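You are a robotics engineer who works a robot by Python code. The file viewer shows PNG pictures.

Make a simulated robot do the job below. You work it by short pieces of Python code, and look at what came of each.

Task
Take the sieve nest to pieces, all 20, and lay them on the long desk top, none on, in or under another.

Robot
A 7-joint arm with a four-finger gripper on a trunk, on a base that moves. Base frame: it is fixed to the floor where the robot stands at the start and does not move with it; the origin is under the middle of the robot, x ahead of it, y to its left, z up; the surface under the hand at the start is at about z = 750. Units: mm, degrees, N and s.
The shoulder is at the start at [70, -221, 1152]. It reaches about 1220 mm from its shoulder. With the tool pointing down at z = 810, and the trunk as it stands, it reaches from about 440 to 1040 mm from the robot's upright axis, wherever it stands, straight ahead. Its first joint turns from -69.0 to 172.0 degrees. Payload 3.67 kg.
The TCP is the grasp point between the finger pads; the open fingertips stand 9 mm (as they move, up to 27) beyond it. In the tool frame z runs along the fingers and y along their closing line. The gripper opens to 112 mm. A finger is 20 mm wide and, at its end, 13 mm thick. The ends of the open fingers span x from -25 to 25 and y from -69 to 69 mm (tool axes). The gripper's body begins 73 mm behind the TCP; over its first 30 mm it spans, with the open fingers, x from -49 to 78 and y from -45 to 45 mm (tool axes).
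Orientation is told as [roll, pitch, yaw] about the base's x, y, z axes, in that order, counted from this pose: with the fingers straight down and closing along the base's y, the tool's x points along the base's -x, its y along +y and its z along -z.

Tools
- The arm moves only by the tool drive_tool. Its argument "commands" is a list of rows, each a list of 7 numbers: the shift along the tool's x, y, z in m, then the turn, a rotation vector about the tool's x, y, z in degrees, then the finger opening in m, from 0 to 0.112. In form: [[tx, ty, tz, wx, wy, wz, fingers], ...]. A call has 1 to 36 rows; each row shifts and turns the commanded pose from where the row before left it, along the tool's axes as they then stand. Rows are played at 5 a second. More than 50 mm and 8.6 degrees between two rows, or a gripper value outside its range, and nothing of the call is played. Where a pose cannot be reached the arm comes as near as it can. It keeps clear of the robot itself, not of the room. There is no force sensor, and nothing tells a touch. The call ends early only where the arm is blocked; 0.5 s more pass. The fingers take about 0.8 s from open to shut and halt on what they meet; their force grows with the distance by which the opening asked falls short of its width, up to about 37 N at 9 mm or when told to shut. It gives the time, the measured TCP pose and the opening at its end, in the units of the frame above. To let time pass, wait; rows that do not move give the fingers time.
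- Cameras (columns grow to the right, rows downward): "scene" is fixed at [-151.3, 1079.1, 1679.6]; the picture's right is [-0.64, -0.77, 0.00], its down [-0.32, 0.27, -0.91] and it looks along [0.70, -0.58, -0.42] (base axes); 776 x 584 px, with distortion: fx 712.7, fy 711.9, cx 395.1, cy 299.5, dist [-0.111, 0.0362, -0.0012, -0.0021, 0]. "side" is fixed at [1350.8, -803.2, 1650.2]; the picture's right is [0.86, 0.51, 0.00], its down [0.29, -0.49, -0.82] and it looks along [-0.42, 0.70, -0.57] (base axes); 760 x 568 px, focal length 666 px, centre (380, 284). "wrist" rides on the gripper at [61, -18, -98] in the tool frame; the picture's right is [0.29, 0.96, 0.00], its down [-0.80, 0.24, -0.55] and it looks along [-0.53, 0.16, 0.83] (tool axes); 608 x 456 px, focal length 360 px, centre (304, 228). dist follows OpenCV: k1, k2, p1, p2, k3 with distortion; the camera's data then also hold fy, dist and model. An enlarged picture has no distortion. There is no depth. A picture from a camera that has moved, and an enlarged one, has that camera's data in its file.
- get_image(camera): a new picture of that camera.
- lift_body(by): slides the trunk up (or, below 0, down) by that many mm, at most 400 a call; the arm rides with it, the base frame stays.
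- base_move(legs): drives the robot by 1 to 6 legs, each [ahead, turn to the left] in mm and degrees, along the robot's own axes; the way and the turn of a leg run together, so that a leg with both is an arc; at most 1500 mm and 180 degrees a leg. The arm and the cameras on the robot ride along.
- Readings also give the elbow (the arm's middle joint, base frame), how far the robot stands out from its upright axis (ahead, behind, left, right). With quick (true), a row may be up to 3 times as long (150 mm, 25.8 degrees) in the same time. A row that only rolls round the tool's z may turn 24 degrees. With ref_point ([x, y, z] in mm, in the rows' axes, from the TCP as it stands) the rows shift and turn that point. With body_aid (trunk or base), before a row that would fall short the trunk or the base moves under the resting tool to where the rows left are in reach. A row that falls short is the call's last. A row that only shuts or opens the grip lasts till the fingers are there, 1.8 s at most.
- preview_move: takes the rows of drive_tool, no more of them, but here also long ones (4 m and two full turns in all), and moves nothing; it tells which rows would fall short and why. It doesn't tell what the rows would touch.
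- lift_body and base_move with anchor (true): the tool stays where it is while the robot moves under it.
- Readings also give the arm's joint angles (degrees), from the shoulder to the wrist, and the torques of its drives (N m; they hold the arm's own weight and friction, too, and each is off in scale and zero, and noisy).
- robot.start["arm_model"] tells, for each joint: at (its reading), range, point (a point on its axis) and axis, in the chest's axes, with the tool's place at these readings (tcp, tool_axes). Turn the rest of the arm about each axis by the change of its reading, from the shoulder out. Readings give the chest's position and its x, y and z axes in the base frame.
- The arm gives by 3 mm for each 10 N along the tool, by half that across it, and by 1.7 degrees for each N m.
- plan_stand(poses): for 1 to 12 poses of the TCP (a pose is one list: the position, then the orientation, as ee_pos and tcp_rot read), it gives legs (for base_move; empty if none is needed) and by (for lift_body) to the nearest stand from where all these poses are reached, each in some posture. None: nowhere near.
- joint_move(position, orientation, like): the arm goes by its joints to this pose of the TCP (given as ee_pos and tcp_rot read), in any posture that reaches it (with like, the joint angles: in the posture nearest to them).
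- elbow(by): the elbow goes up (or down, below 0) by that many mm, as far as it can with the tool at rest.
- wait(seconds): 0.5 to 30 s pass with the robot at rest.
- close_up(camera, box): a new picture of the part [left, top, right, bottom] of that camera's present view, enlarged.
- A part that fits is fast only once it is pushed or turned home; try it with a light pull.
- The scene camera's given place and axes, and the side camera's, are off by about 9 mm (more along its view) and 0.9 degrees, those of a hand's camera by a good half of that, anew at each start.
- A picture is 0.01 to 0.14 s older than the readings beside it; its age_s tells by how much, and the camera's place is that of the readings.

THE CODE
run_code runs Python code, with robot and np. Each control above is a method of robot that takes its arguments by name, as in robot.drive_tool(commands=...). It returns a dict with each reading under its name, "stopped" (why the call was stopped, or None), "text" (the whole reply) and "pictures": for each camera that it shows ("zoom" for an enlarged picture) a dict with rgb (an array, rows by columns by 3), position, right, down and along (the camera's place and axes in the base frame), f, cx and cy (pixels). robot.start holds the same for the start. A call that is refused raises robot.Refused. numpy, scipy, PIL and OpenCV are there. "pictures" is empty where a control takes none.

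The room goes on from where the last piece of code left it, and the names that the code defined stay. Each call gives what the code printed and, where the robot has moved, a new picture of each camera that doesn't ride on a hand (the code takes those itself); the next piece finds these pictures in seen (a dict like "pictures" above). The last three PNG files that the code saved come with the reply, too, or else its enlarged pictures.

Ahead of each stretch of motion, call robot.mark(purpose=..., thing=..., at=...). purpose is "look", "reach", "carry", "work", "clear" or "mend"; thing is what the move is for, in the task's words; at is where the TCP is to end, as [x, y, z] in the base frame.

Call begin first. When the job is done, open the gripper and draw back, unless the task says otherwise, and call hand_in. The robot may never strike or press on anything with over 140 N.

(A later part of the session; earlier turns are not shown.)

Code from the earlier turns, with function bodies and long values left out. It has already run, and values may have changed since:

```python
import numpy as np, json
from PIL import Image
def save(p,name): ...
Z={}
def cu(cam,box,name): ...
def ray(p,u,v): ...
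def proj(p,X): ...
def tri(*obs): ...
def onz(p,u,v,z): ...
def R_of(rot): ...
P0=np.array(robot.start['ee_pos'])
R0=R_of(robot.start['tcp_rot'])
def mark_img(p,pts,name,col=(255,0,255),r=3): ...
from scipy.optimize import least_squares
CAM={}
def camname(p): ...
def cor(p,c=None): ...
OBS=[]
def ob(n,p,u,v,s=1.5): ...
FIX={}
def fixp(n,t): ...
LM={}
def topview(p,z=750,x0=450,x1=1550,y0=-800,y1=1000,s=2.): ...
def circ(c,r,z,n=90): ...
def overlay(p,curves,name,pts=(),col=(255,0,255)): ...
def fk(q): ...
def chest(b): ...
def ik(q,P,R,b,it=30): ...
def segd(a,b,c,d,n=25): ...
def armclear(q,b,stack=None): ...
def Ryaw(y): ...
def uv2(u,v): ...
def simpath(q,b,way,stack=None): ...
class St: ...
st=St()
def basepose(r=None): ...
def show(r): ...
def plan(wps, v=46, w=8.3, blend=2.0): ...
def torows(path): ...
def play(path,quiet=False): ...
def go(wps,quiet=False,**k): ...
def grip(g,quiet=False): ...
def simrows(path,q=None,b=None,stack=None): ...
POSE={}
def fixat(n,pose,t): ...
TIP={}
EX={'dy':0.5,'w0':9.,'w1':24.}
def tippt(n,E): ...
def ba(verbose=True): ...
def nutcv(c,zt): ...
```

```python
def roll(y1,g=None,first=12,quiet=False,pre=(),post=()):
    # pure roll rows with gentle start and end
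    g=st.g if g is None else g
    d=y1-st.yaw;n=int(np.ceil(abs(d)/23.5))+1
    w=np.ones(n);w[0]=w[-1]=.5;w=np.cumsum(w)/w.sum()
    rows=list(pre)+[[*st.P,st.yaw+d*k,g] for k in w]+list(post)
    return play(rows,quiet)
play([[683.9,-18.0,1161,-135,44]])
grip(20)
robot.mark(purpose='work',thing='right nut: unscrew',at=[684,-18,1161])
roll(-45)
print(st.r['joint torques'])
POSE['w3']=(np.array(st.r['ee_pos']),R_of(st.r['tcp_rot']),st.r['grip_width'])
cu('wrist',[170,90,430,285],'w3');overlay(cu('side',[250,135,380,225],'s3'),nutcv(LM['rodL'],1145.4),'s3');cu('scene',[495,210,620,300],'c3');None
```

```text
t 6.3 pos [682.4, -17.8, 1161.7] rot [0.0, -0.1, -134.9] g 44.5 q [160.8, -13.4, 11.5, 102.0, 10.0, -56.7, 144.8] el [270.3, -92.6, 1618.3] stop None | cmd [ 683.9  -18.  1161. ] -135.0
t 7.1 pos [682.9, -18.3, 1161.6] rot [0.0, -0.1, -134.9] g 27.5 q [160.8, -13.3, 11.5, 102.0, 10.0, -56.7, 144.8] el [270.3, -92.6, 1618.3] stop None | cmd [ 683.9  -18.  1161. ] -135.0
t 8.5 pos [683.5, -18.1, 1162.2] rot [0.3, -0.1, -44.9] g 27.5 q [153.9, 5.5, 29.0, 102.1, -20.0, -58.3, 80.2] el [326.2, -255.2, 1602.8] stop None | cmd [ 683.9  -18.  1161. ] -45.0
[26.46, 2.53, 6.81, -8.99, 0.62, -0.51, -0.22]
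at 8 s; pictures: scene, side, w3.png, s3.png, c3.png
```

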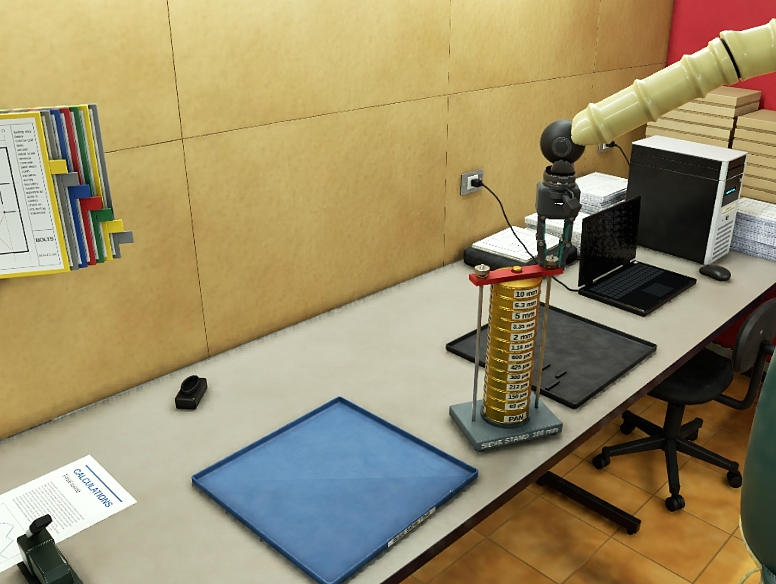

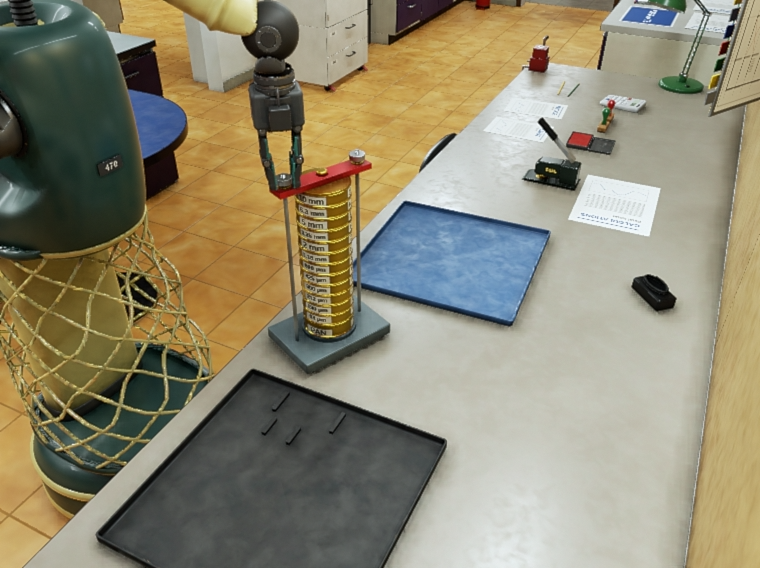

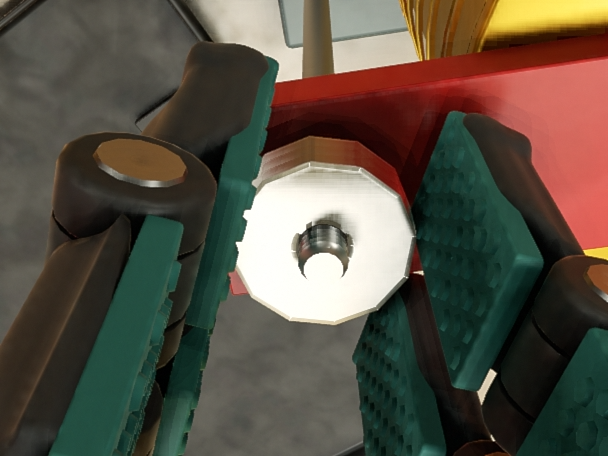

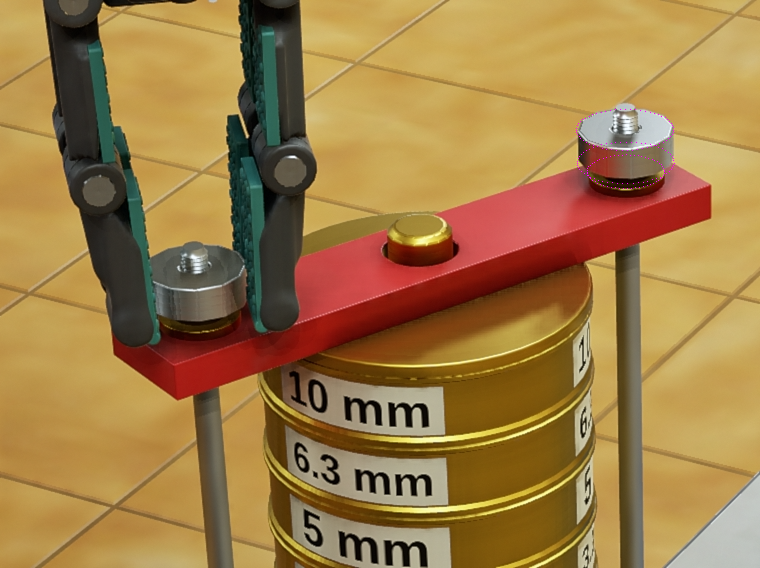

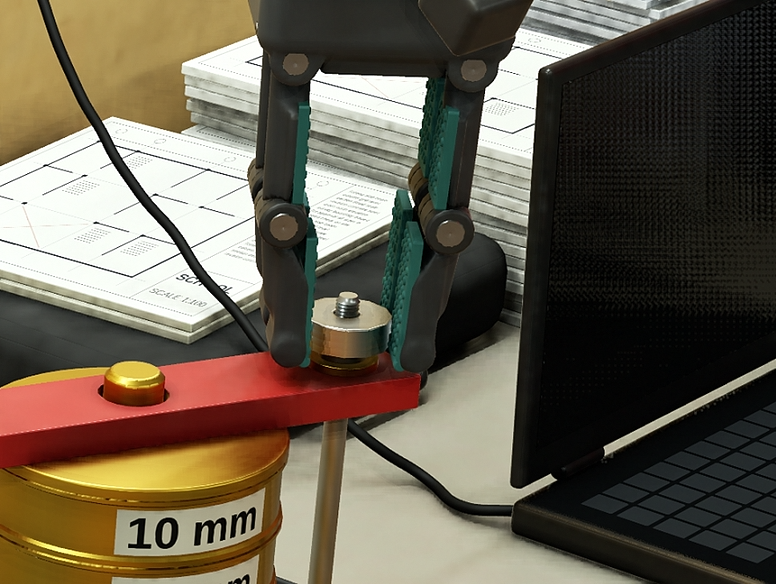

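```python
def prev(path): return robot.preview_move(commands=torows(np.array(path,float)))['text']
for ye in(225,270,315): print(ye,prev([[*st.P,y,20] for y in np.arange(st.yaw+22.5,ye+1,22.5)]))
roll(225)
print(st.r['joint torques'])
POSE['w4']=(np.array(st.r['ee_pos']),R_of(st.r['tcp_rot']),st.r['grip_width'])
cu('wrist',[170,90,430,285],'w4');cu('side',[230,135,350,225],'s4');cu('scene',[495,210,620,300],'c4');None
```

```text
225 every row is in reach
270 would fall short: row 14 (row 14: joint 6, 7 at its end (1 is at the shoulder); short by 1.0 mm and 21.0 degrees; another posture of the arm reaches the last pose; with body_aid the robot looks for a place from which the rows are in reach)
315 would fall short: row 14, 15, 16 (row 14: joint 6, 7 at its end (1 is at the shoulder); short by 1.0 mm and 21.0 degrees; another posture of the arm reaches the last pose; with body_aid the robot looks for a place from which the rows are in reach)
t 11.4 pos [684.9, -17.4, 1162.4] rot [0.0, 0.3, -135.0] g 27.5 q [120.6, 30.3, 77.4, 102.1, -63.8, -88.0, -156.5] el [476.6, -450.5, 1383.6] stop None | cmd [ 683.9  -18.  1161. ] 225.0
[31.46, -2.16, 16.99, -4.6, -0.28, -0.14, -0.16]
at 11 s; pictures: scene, side, w4.png, s4.png, c4.png
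```

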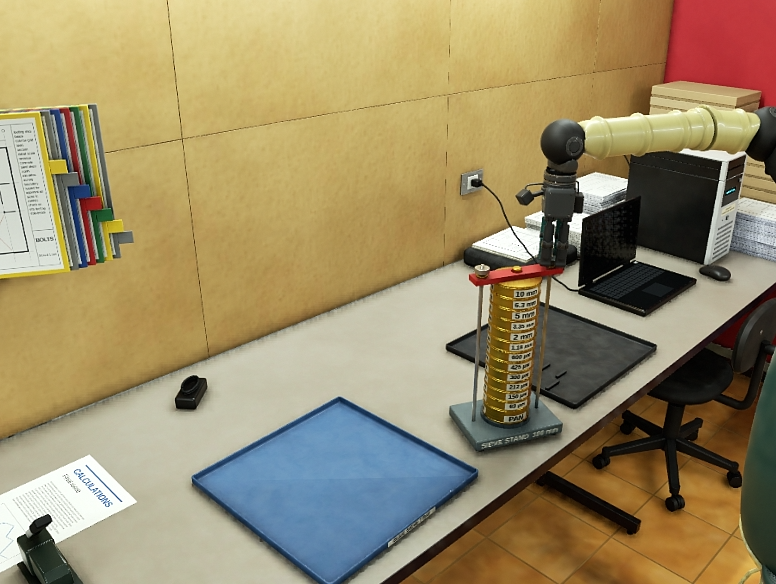

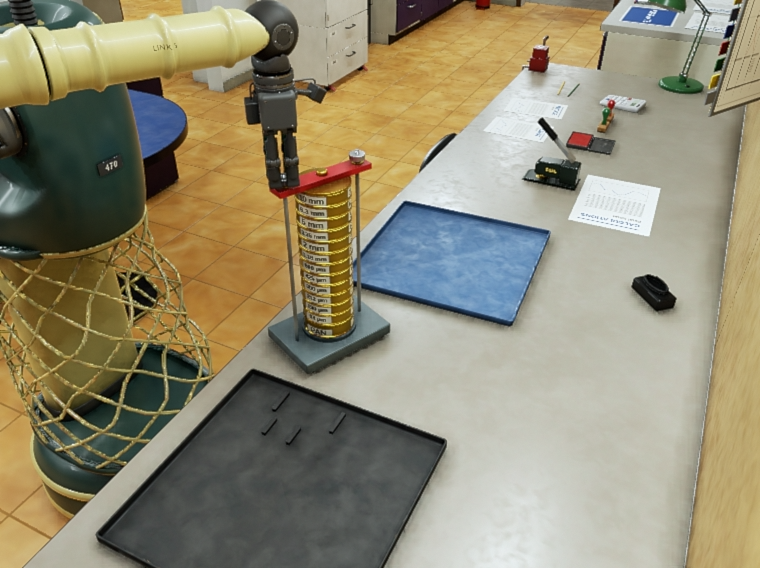

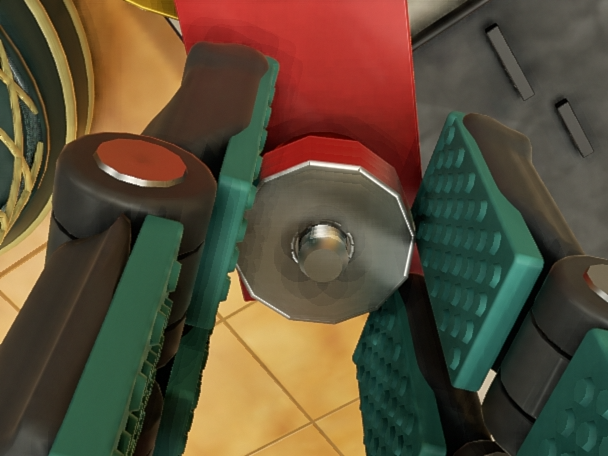

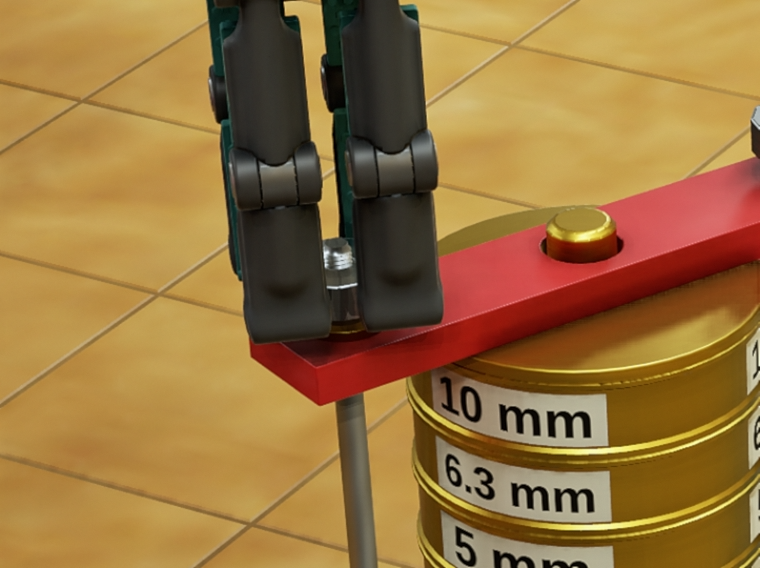

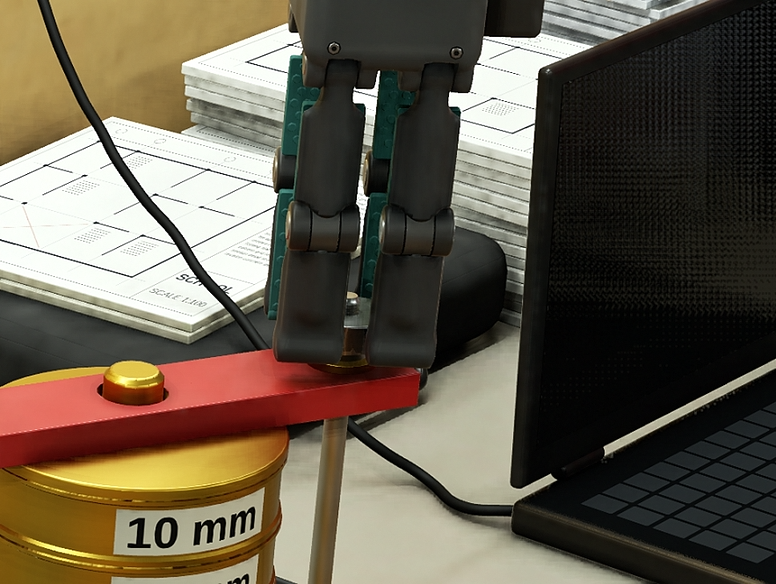

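```python
def cycle(dz,y0=-135,y1=225,go_=40,gc=20,quiet=True):
    P=st.P.copy();n=int(np.ceil((y1-y0)/22.6))
    rows=[[*P,st.yaw,go_]]+[[*P,y,go_] for y in np.linspace(st.yaw,y0,n+1)[1:]]
    P=P+[0,0,dz];rows+=[[*P,y0,go_],[*P,y0,gc]]+[[*P,y,gc] for y in np.linspace(y0,y1,n+1)[1:]]
    return play(rows,quiet)
def strip(ims,name,scale=1):
    im=Image.fromarray(np.concatenate(ims,1));im.save(name+'.png')
def snapR():
    a=robot.close_up(camera='side',box=[230,135,350,225])['pictures']['zoom'];b=robot.close_up(camera='wrist',box=[170,90,430,285])['pictures']['zoom']
    return a,b
SN=[(Z['s4'],Z['w4'])]
for i in range(2):
    cycle(1.3,quiet=False);SN.append(snapR())
strip([Z['s2']['rgb'][150:430,240:460]]+[a['rgb'][150:430,240:460] for a,b in SN],'a');strip([b['rgb'][100:360,200:450] for a,b in SN],'b')
cu('scene',[465,220,585,310],'c')
```

```text
t 19.5 pos [684.1, -17.7, 1164.8] rot [0.0, 0.4, -135.0] g 27.5 q [120.0, 30.4, 78.2, 102.1, -64.3, -88.5, -156.3] el [476.0, -455.4, 1377.5] stop None | cmd [ 683.9  -18.  1162.3] 225.0
t 27.7 pos [684.2, -16.7, 1165.2] rot [-0.1, 0.3, -134.9] g 27.5 q [119.4, 30.5, 79.1, 101.9, -64.6, -89.2, -156.1] el [479.4, -456.0, 1378.0] stop None | cmd [ 683.9  -18.  1163.6] 225.0
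at 28 s; pictures: scene, side, a.png, b.png, c.png
```

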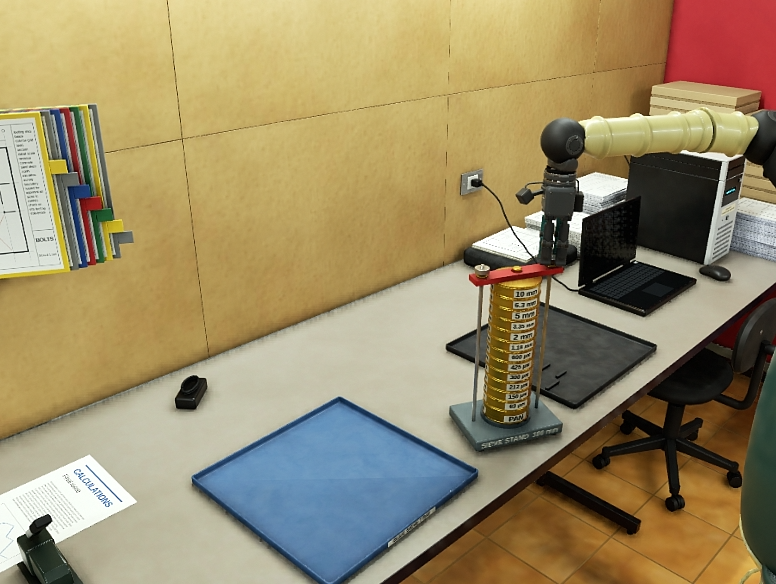

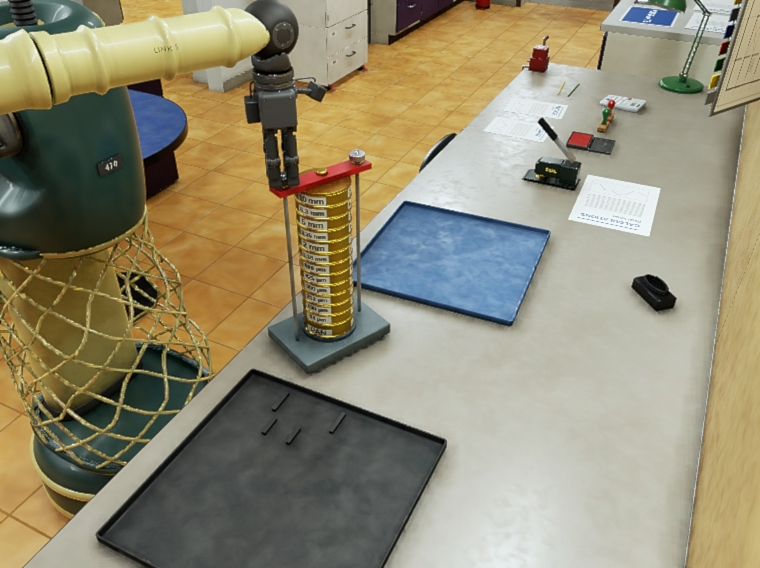

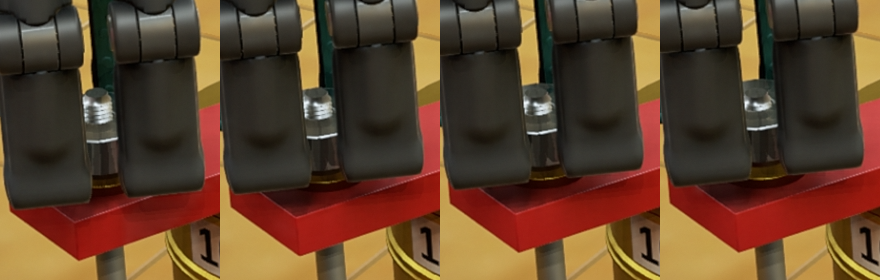

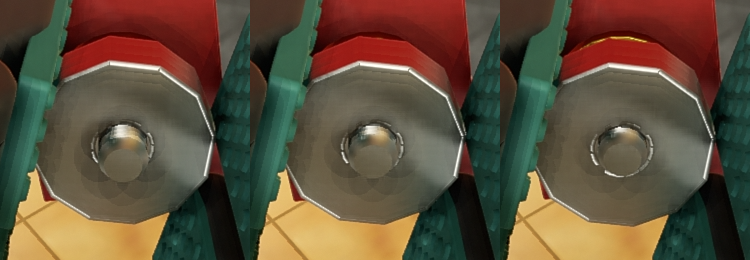

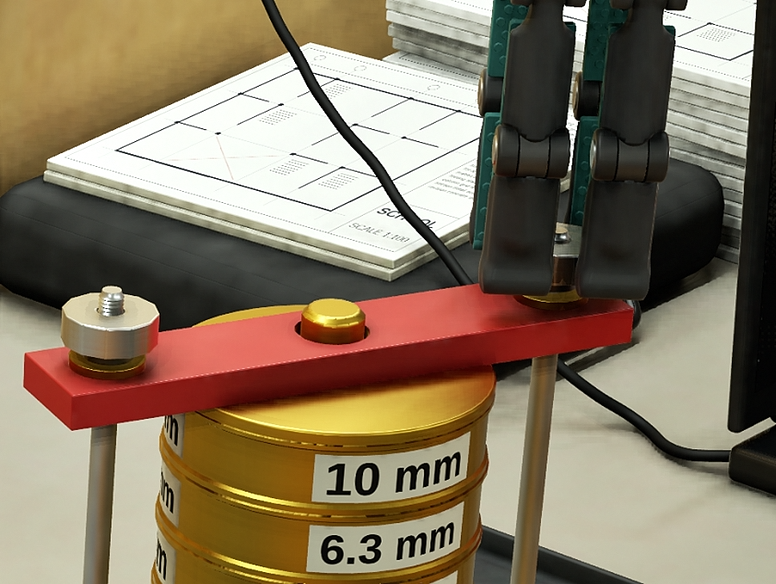

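```python
def cycle(zg,lift=3.0,y0=-135,y1=225,go_=40,gc=20,quiet=False):
    P=st.P.copy();rows=[[*P,st.yaw,go_]]
    n=int(np.ceil((st.yaw-y0-8)/23.6))
    rows+=[[*P,y,go_] for y in np.linspace(st.yaw,y0+8,n+1)[1:]]
    P=np.r_[P[:2],zg];rows+=[[*P,y0,go_],[*P,y0,gc]]
    n=int(np.ceil((y1-y0-8)/23.6))
    rows+=[[*P,y,gc] for y in np.linspace(y0,y1-8,n+1)[1:]]+[[*(P+[0,0,lift]),y1,gc]]
    return play(rows,quiet)
def edge(a,c0=334,c1=352,r0=150,r1=320):
    g=a['rgb'][r0:r1,c0:c1].astype(float).mean((1,2));d=g[:-4]-g[4:];return r0+int(np.argmax(d))+2
print([edge(a) for a,b in SN])
turns=3
for i in range(2):
    cycle(1161+1.5*turns);turns+=1;SN.append(snapR());print(turns,edge(SN[-1][0]))
strip([a['rgb'][150:430,240:460] for a,b in SN[-4:]],'a');strip([b['rgb'][100:360,200:450] for a,b in SN[-3:]],'b')
cu('scene',[465,220,585,310],'c');None
```

```text
[288, 284, 280]
t 35.7 pos [682.8, -19.1, 1166.7] rot [0.0, 0.1, -134.8] g 27.5 q [119.4, 30.4, 79.3, 101.8, -64.5, -89.6, -156.3] el [480.0, -453.5, 1377.2] stop None | cmd [ 683.9  -18.  1168.5] 225.0
4 275
t 44.1 pos [683.9, -18.3, 1169.7] rot [-0.1, 0.1, -135.2] g 27.5 q [119.2, 30.5, 79.9, 101.7, -64.6, -90.0, -155.9] el [480.3, -459.1, 1374.2] stop None | cmd [ 683.9  -18.  1170. ] 225.0
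5 266
at 44 s; pictures: scene, side, a.png, b.png, c.png
```

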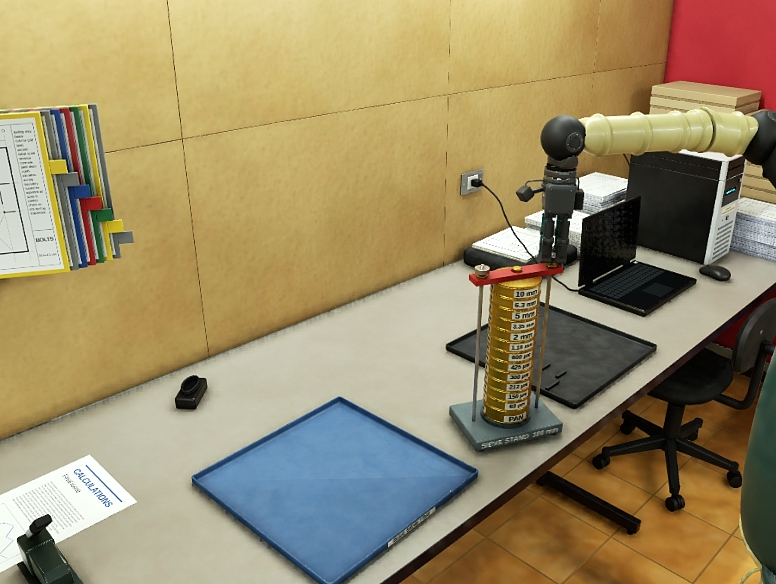

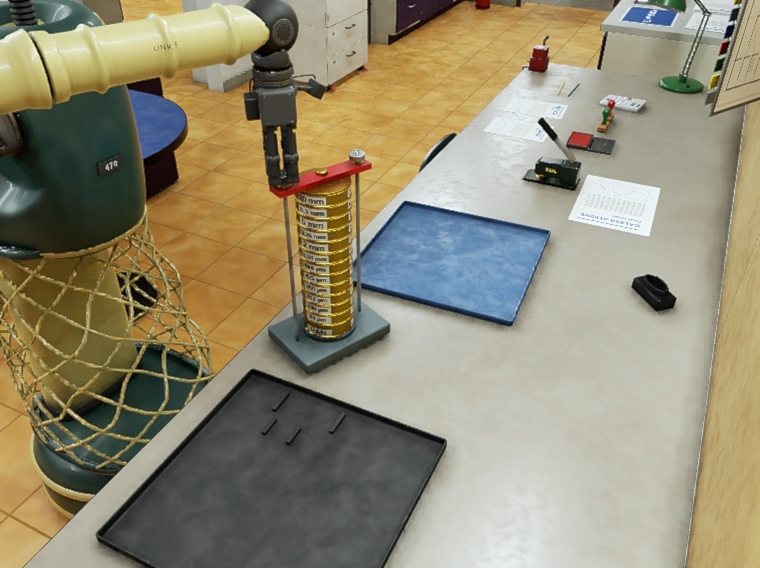

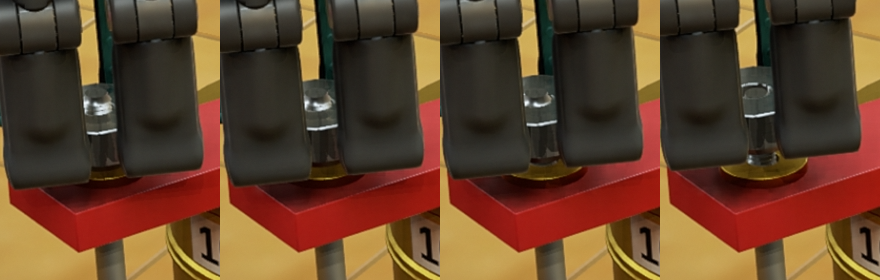

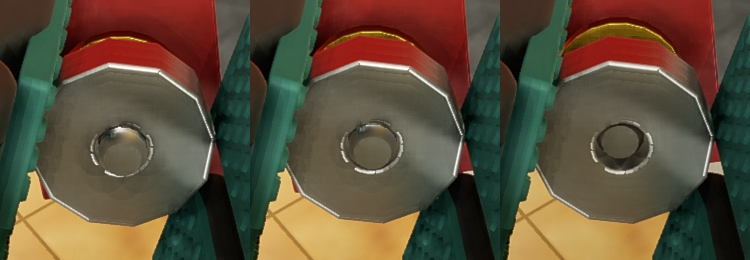

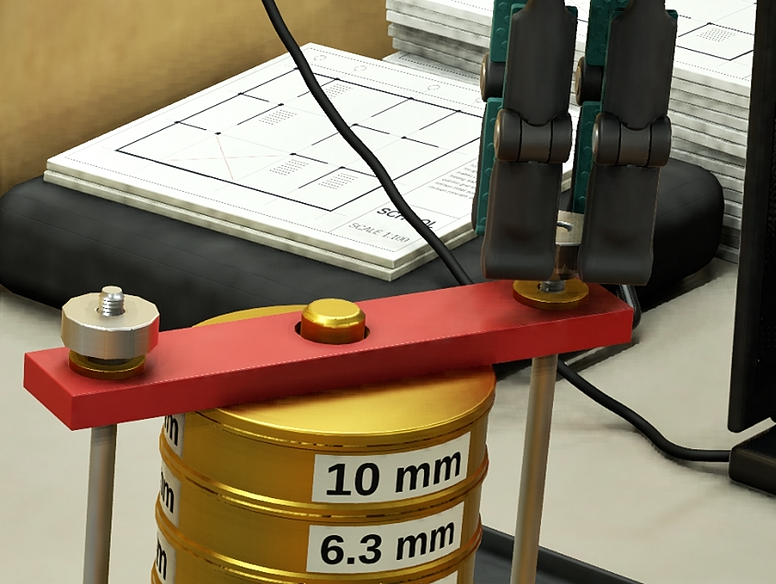

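```python
robot.mark(purpose='carry',thing='right nut',at=[755,-600,778])
go([(*st.P[:2],1174,225,20)],v=4,blend=1);SN.append(snapR());print(edge(SN[-1][0]))
strip([a['rgb'][150:430,240:460] for a,b in SN[-3:]],'a')
cu('scene',[545,270,725,405],'c');overlay(Z['c'],[circ(uv2(u,v),15,752,40) for u in(690,760,830) for v in(-630,-700)],'c')
```

```text
t 44.8 pos [684.4, -16.9, 1174.1] rot [-0.2, 0.1, -135.2] g 27.5 q [119.4, 30.4, 79.9, 101.3, -64.3, -90.2, -156.0] el [481.5, -453.9, 1376.9] stop None | cmd [ 683.9  -18.  1174. ] 225.0
254
at 45 s; pictures: scene, side, a.png, c.png
```

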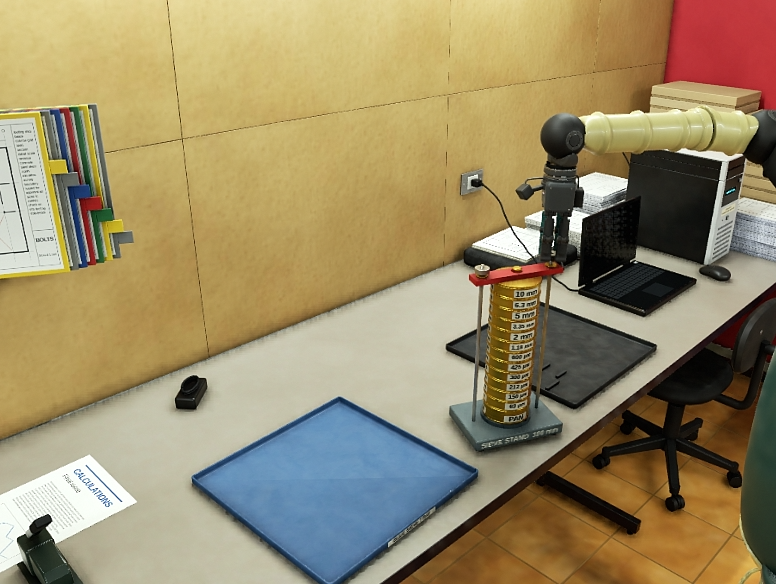

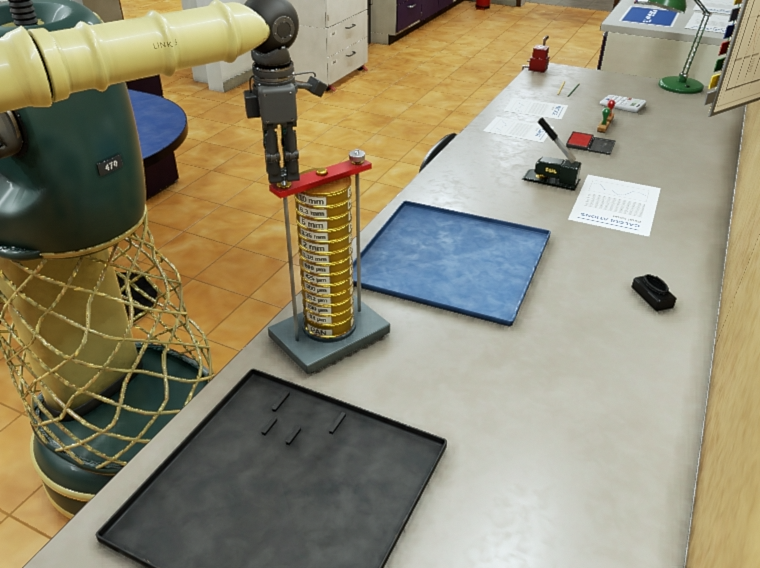

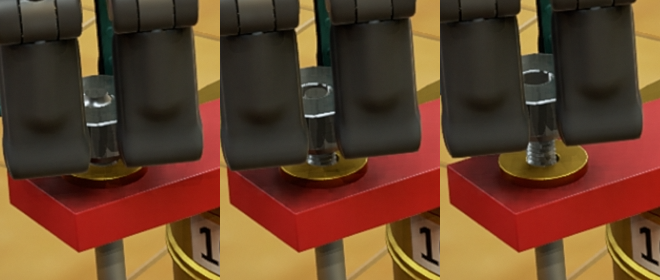

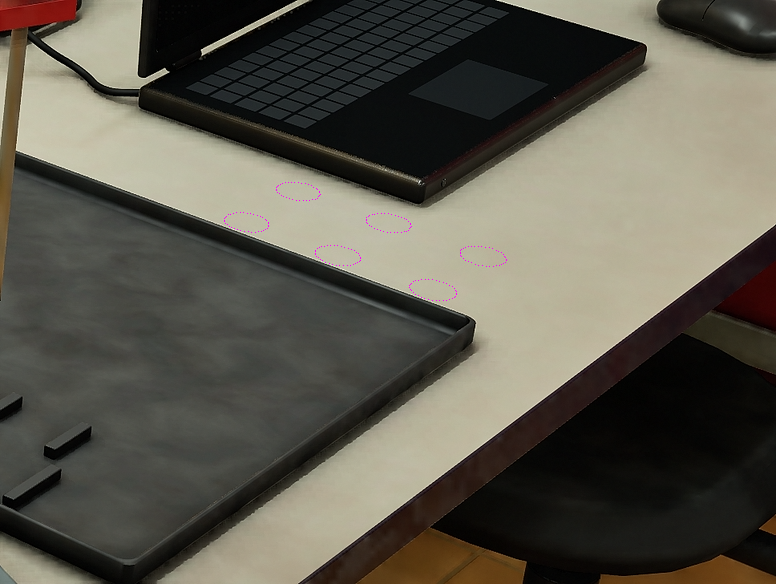

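```python
def wpic(name):
    p=robot.get_image(camera='wrist')['pictures']['wrist'];Z[name]=p;POSE[name]=(np.array(st.r['ee_pos']),R_of(st.r['tcp_rot']),st.r['grip_width']);save(p,name+'.png');return p
N1=uv2(715,-635)
robot.mark(purpose='carry',thing='right nut',at=[*N1.round(),781])
pa=plan([(*st.P[:2],1210,222,20,16),(700,-140,1200,190,20),(*N1,860,55,20),(*N1,805,50,20,30)]);print(len(pa),prev(pa))
play(pa)
overlay(wpic('w5'),[circ(N1,15,751,40)],'w5',pts=[LM[n] for n in LM])
cu('scene',[600,260,720,370],'c5');None
```

```text
27 every row is in reach
t 51.1 pos [766.7, -569.4, 806.2] rot [0.2, 0.0, 49.6] g 27.5 q [107.5, 62.0, 49.7, 84.5, -78.6, -66.6, -32.5] el [335.0, -665.8, 1214.9] stop None | cmd [ 767.6 -570.3  805. ] 50.0
at 51 s; pictures: scene, side, w5.png, c5.png
```

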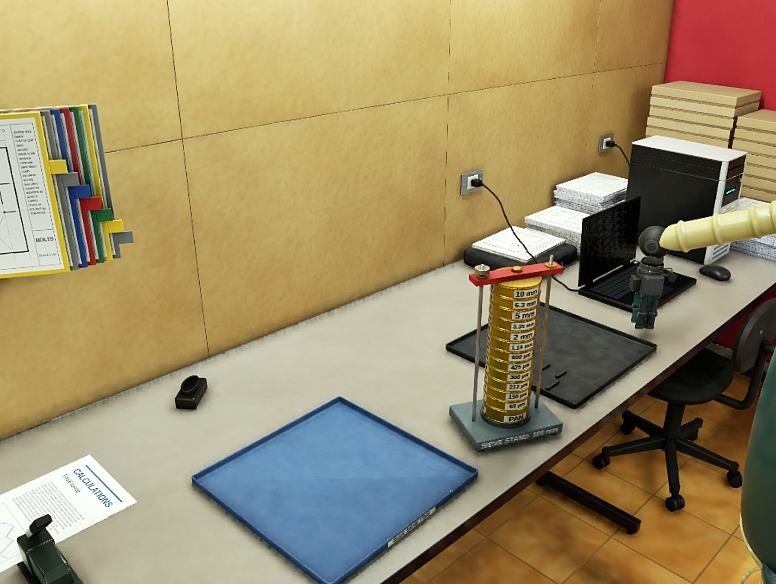

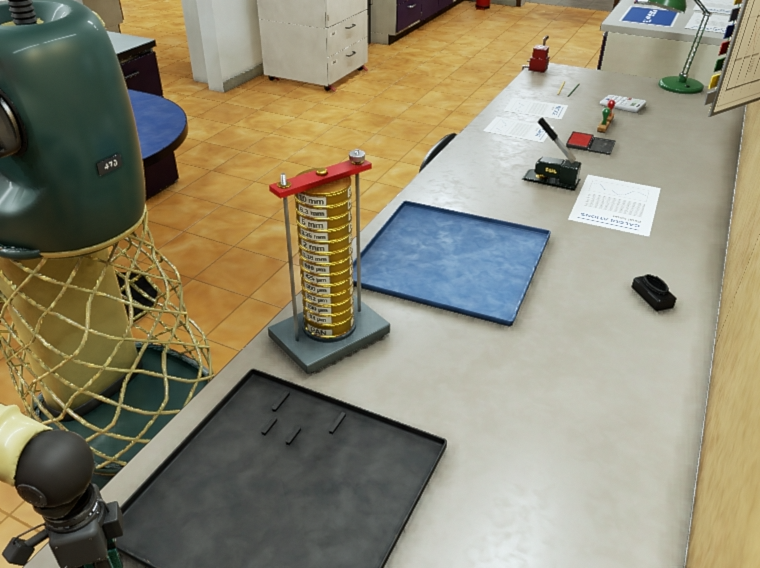

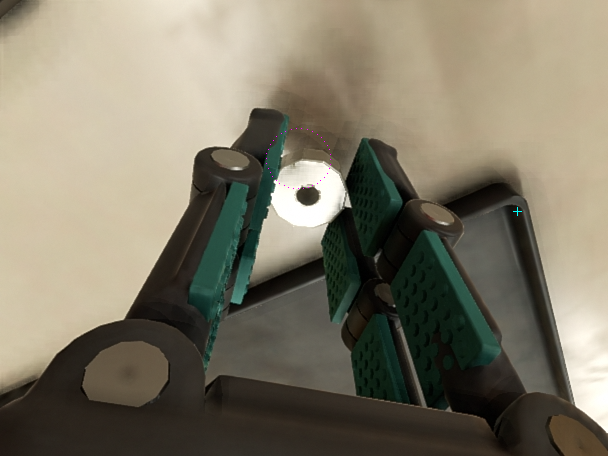

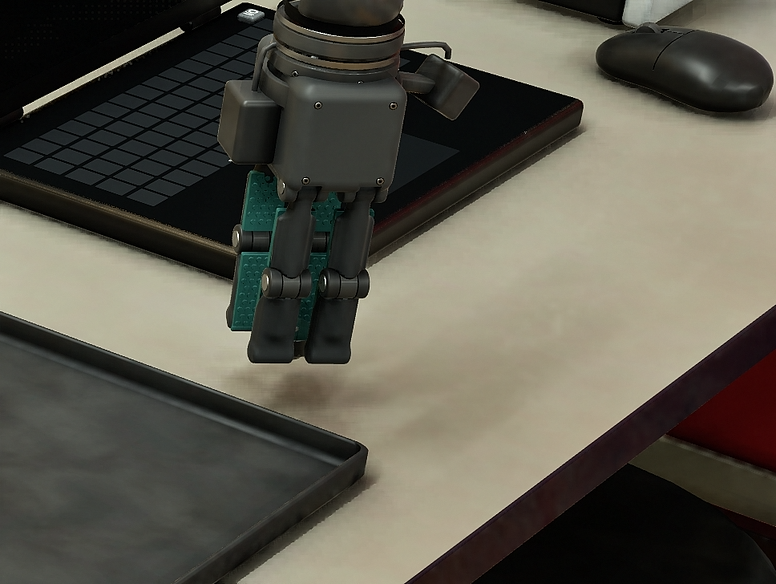

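```python
ob('k3',Z['w5'],519,199,2);ob('k3',Z['c5'],362,446,2)
EX['w5']=25.;TIP['x4']=('w5',-25,-1);
print(proj(cor(Z['c5']),[POSE['w5'][0]+POSE['w5'][1]@np.array([x,y,25]) for x in(-25,25) for y in(-14,14)]))
TIP.pop('x4');EX.pop('w5')
ob('rodR',Z['w3'],322,266,3);ob('rodR',Z['w4'],323,259,3)
ba()
q=cor(Z['c5']);k=LM['k3']
for dz in(15,18,21): print(dz,proj(q,k+[-1.5,-1.5,-dz]))
cu('wrist',[460,160,580,250],'a');cu('scene',[640,333,670,357],'b');None
```

```text
[[230.01741687 331.24500795]
 [245.24851615 355.05223768]
 [323.64391459 331.98298936]
 [340.10075194 355.80921259]]
scene [-2.94 -3.87  3.16 -0.46 -0.14 -0.11]
side [-7.73 -1.09 -4.72 -0.54  0.08 -0.3 ]
wrist [ 0.46 -2.17 -3.8  -0.86 -0.4   0.74]
{'dy': 0.1, 'w0': 9.2, 'w1': 24.9, 'w2': 25.5}
rodL [ 738.6  127.4 1151.6]; rodR [ 684.1  -18.  1151.5]; knob [ 711.3   54.7 1134.8]; footL [738.  127.7 784. ]; footR [683.1 -17.8 783.5]; sFL [815.2 125.9 781.1]; sNR [607.1 -16.7 780.7]; sFR [742.5 -67.4 780.9]; sNL [679.5 175.9 781. ]; barRn [ 660.7  -30.3 1126.8]; barRf [ 694.1  -43.1 1126.8]; barLf [ 762.4  139.2 1126.5]; k2 [ 649.2 -118.6  767.6]; k1 [1048.4  -84.1  767.7]; k3 [ 683.5 -518.2  767.6]; b2 [1021.5  283.7  767.5]; b1 [965.  681.4 767.5]; rib1 [ 743.  -151.8  760.6]; rib2 [ 763.5 -210.8  761.5]; 
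  res footR wrist [-2.1 -4.1]
  res sNR wrist [3.9 1.4]
  res sFR wrist [1.9 4.1]
  res rib2 wrist [1.3 2. ]
  res rodR wrist [-1.6 17.5]
  res rodR wrist [ 4.7 16.4]
15 [[362.58152735 473.23690224]]
18 [[361.65287783 478.32927112]]
21 [[360.72547922 483.41478041]]
at 51 s; pictures: a.png, b.png
```

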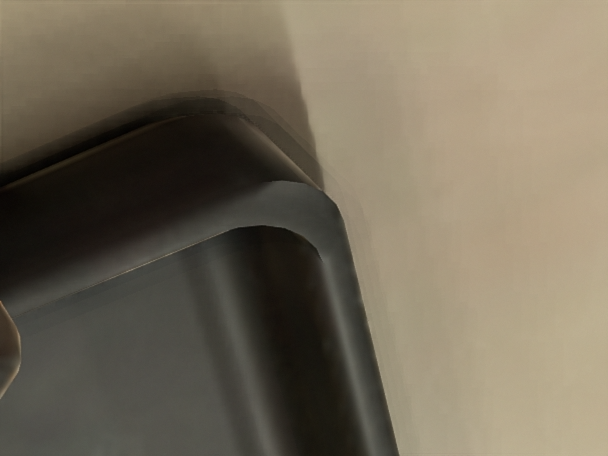

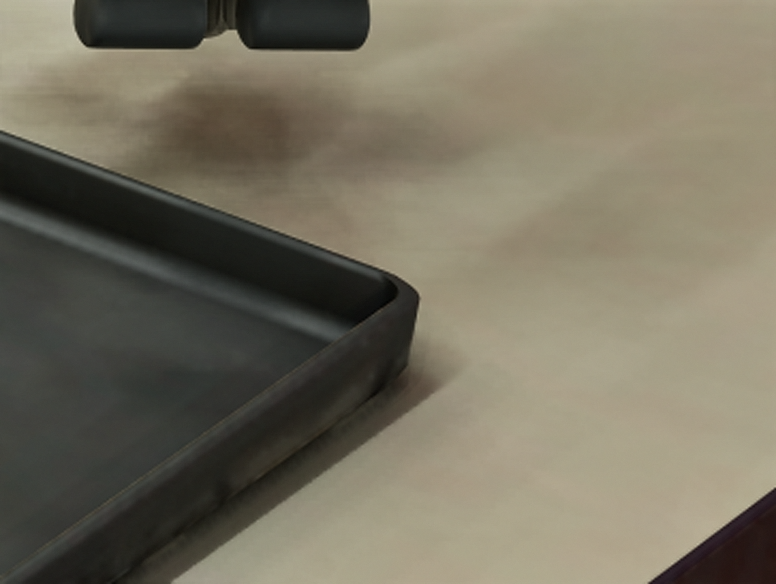

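```python
def wz(name,box=[170,90,430,285]):
    p=cu('wrist',box,name);POSE[name]=(np.array(st.r['ee_pos']),R_of(st.r['tcp_rot']),st.r['grip_width']);p['cmd']=(st.P.copy(),st.yaw);return p
go([(*N1,782,50,20)],v=12)
a=wz('w6')
robot.mark(purpose='clear',thing='right nut',at=[*N1.round(),830])
grip(42)
b=wz('w7');cu('scene',[620,310,670,350],'c7');None
```

```text
t 52.3 pos [768.0, -568.4, 783.0] rot [0.2, 0.0, 49.6] g 27.5 q [105.9, 61.3, 48.9, 83.9, -78.5, -64.3, -32.5] el [340.9, -664.1, 1206.5] stop None | cmd [ 767.6 -570.3  782. ] 50.0
t 52.9 pos [768.3, -569.9, 782.0] rot [0.3, -0.1, 49.7] g 42.2 q [105.9, 61.3, 48.9, 83.8, -78.4, -64.3, -32.6] el [340.9, -664.1, 1206.5] stop None | cmd [ 767.6 -570.3  782. ] 50.0
at 53 s; pictures: scene, side, w6.png, w7.png, c7.png
```

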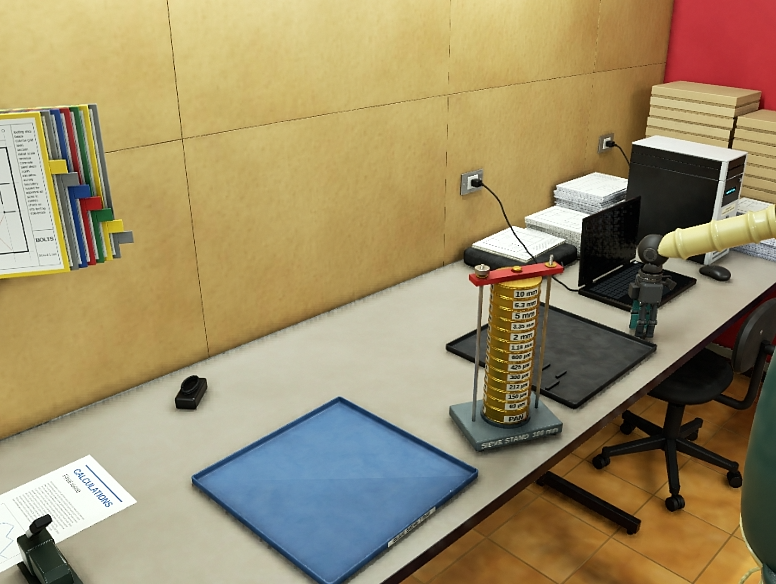

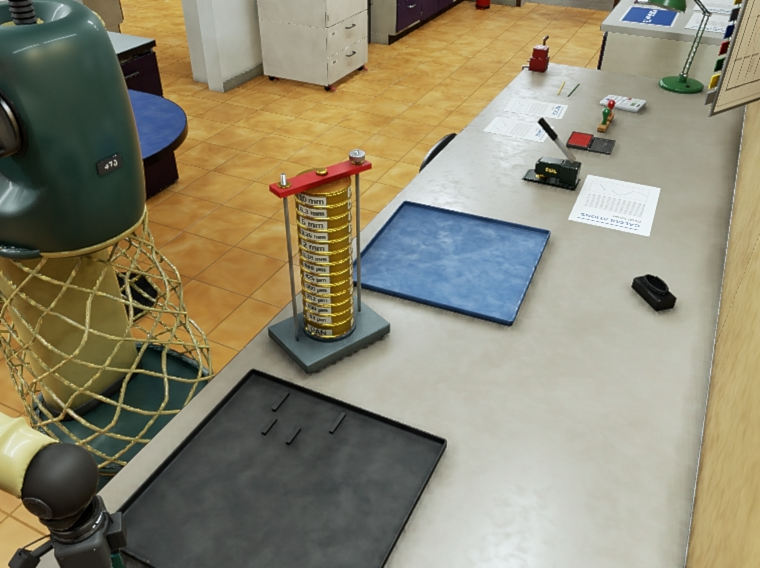

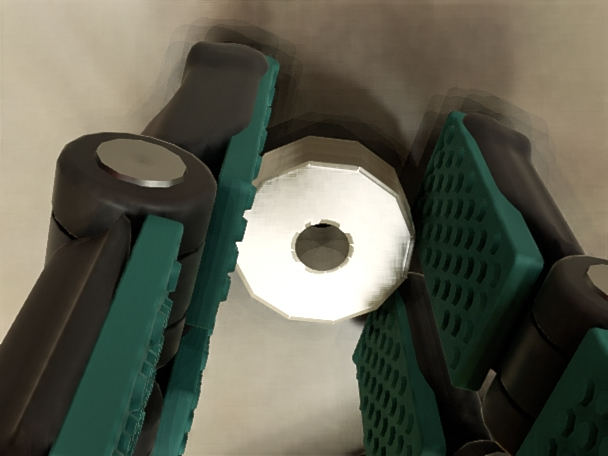

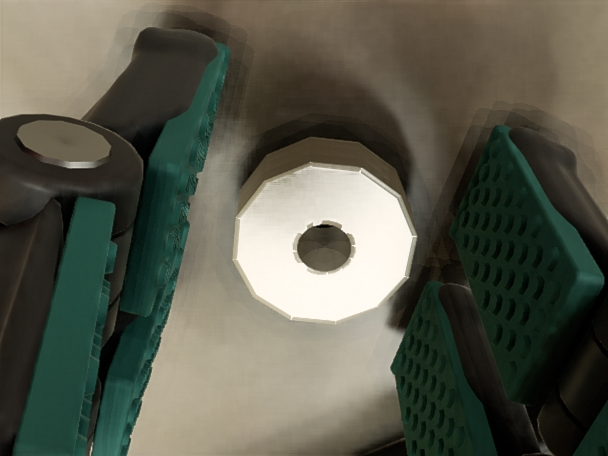

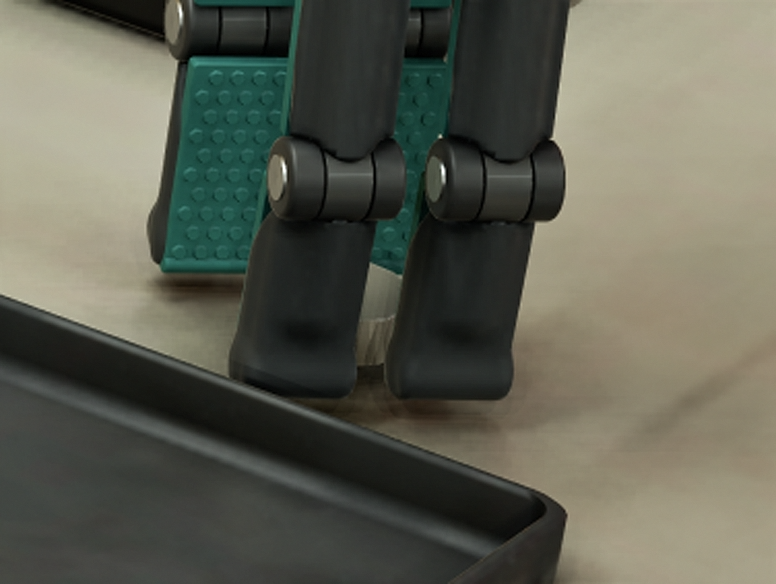

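```python
RL=np.array([738.5,127.4]);RR=np.array([684.0,-18.0]);C=(RL+RR)/2
robot.mark(purpose='reach',thing='left nut',at=[738.5,127.4,1161])
pa=plan([(*N1,840,45,42,25),(735,-200,1215,-60,44),(*RL,1225,-125,44),(*RL,1161,-135,44,22)]);print(len(pa),prev(pa),simrows(pa,stack=1136))
play(pa)
p=wz('w8');overlay(p,nutcv(RL,1144),'w8',pts=[[*RL,1151.5]]);cu('side',[300,110,420,200],'s8');None
```

```text
28 every row is in reach (array([146.9,  -8. ,  31.7,  84.8, -12.1, -63.3, 171.4]), 48, np.float64(0.0))
t 59.0 pos [738.5, 127.9, 1160.9] rot [-0.2, -0.1, -135.3] g 42.6 q [148.0, -9.6, 29.7, 84.7, -8.9, -63.3, 169.4] el [369.1, -115.6, 1563.5] stop None | cmd [ 738.5  127.4 1161. ] -135.0
at 59 s; pictures: scene, side, w8.png, s8.png
```

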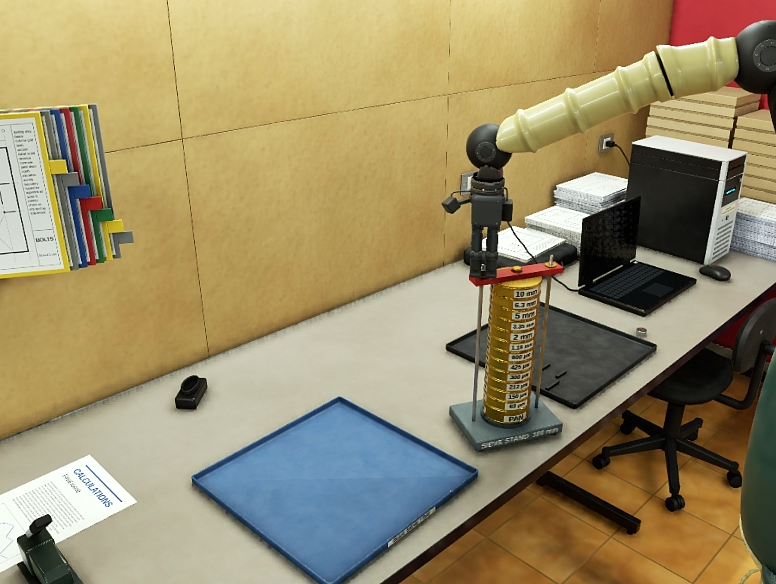

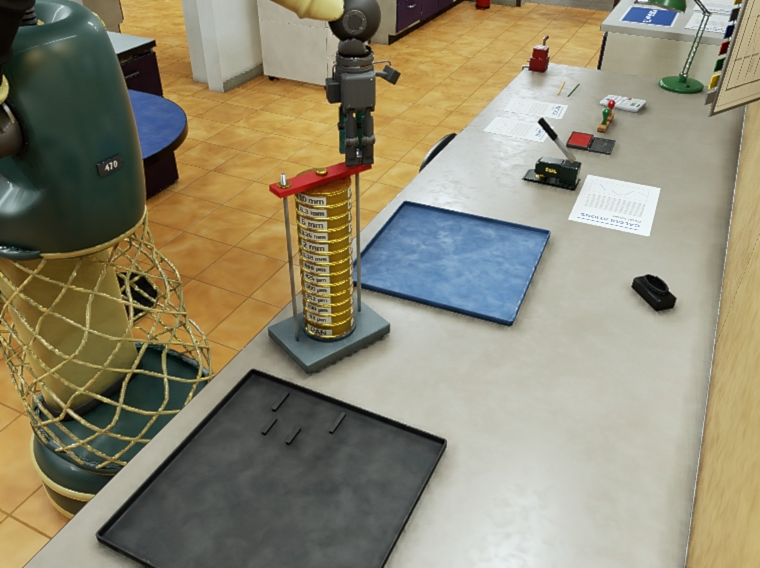

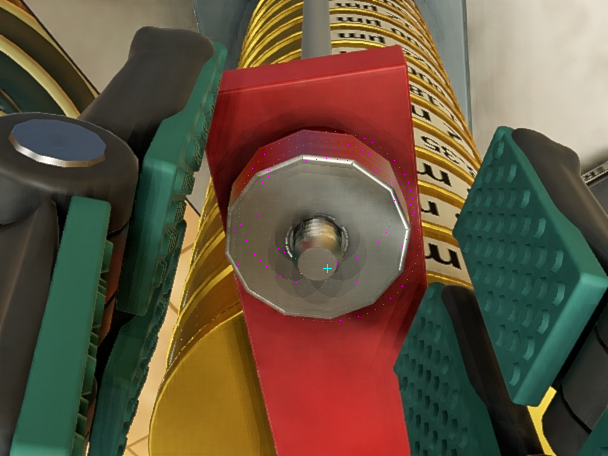

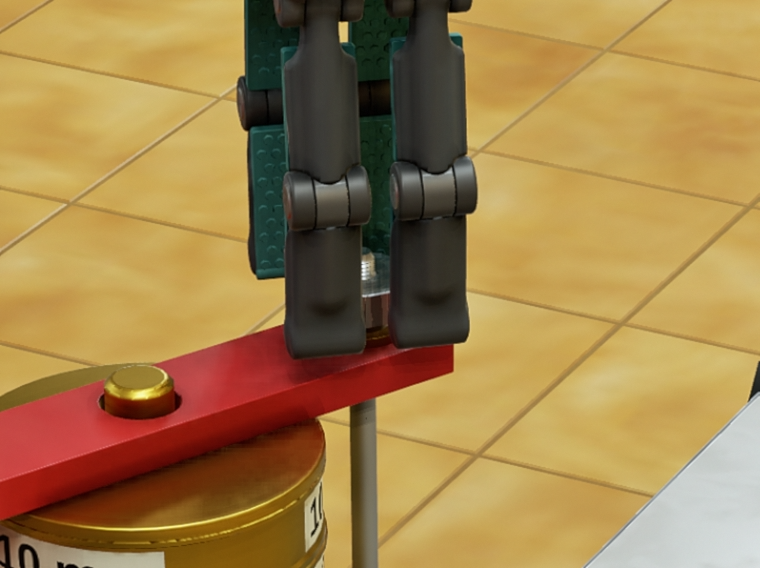

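```python
RL=np.array([737.9,128.4])
robot.mark(purpose='work',thing='left nut: unscrew',at=[737.9,128.4,1161])
P=np.r_[RL,1161]
pa=[[*P,-135,42],[*P,-135,20]]+[[*P,y,20] for y in [-123]+list(np.linspace(-123,217,16)[1:])+[225]]
print(prev(pa));play(pa)
def snapL():
    a=robot.close_up(camera='side',box=[300,110,420,200])['pictures']['zoom'];b=robot.close_up(camera='wrist',box=[170,90,430,285])['pictures']['zoom']
    return a,b
SL=[(Z['s8'],Z['w8']),snapL()]
for t in(1,2,3):
    cycle(1161+1.25*t,lift=1.25);SL.append(snapL())
print([edge(a,368,386) for a,b in SL])
strip([a['rgb'][150:430,280:470] for a,b in SL],'a');strip([b['rgb'][100:360,200:450] for a,b in SL[1:]],'b')
cu('scene',[455,220,575,310],'c');None
```

```text
every row is in reach
t 63.5 pos [737.7, 128.5, 1162.4] rot [0.0, 0.2, -134.9] g 27.5 q [111.0, 13.9, 87.4, 84.6, -69.9, -94.3, -154.1] el [550.6, -313.0, 1334.0] stop None | cmd [ 737.9  128.4 1161. ] 225.0
t 71.6 pos [738.8, 129.7, 1164.6] rot [0.1, 0.1, -135.0] g 27.5 q [110.8, 13.8, 88.0, 84.4, -70.3, -94.9, -153.9] el [551.0, -307.6, 1332.7] stop None | cmd [ 737.9  128.4 1163.5] 225.0
t 79.9 pos [738.7, 129.6, 1165.8] rot [0.1, 0.2, -134.8] g 27.5 q [110.3, 13.9, 88.9, 84.5, -70.9, -95.5, -154.0] el [549.6, -311.6, 1326.8] stop None | cmd [ 737.9  128.4 1164.8] 225.0
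t 88.2 pos [737.7, 129.5, 1166.9] rot [0.1, 0.1, -135.1] g 27.5 q [111.2, 13.8, 87.6, 84.4, -69.9, -94.7, -154.0] el [548.1, -311.9, 1334.0] stop None | cmd [ 737.9  128.4 1166. ] 225.0
[296, 292, 288, 284, 280]
at 88 s; pictures: scene, side, a.png, b.png, c.png
```

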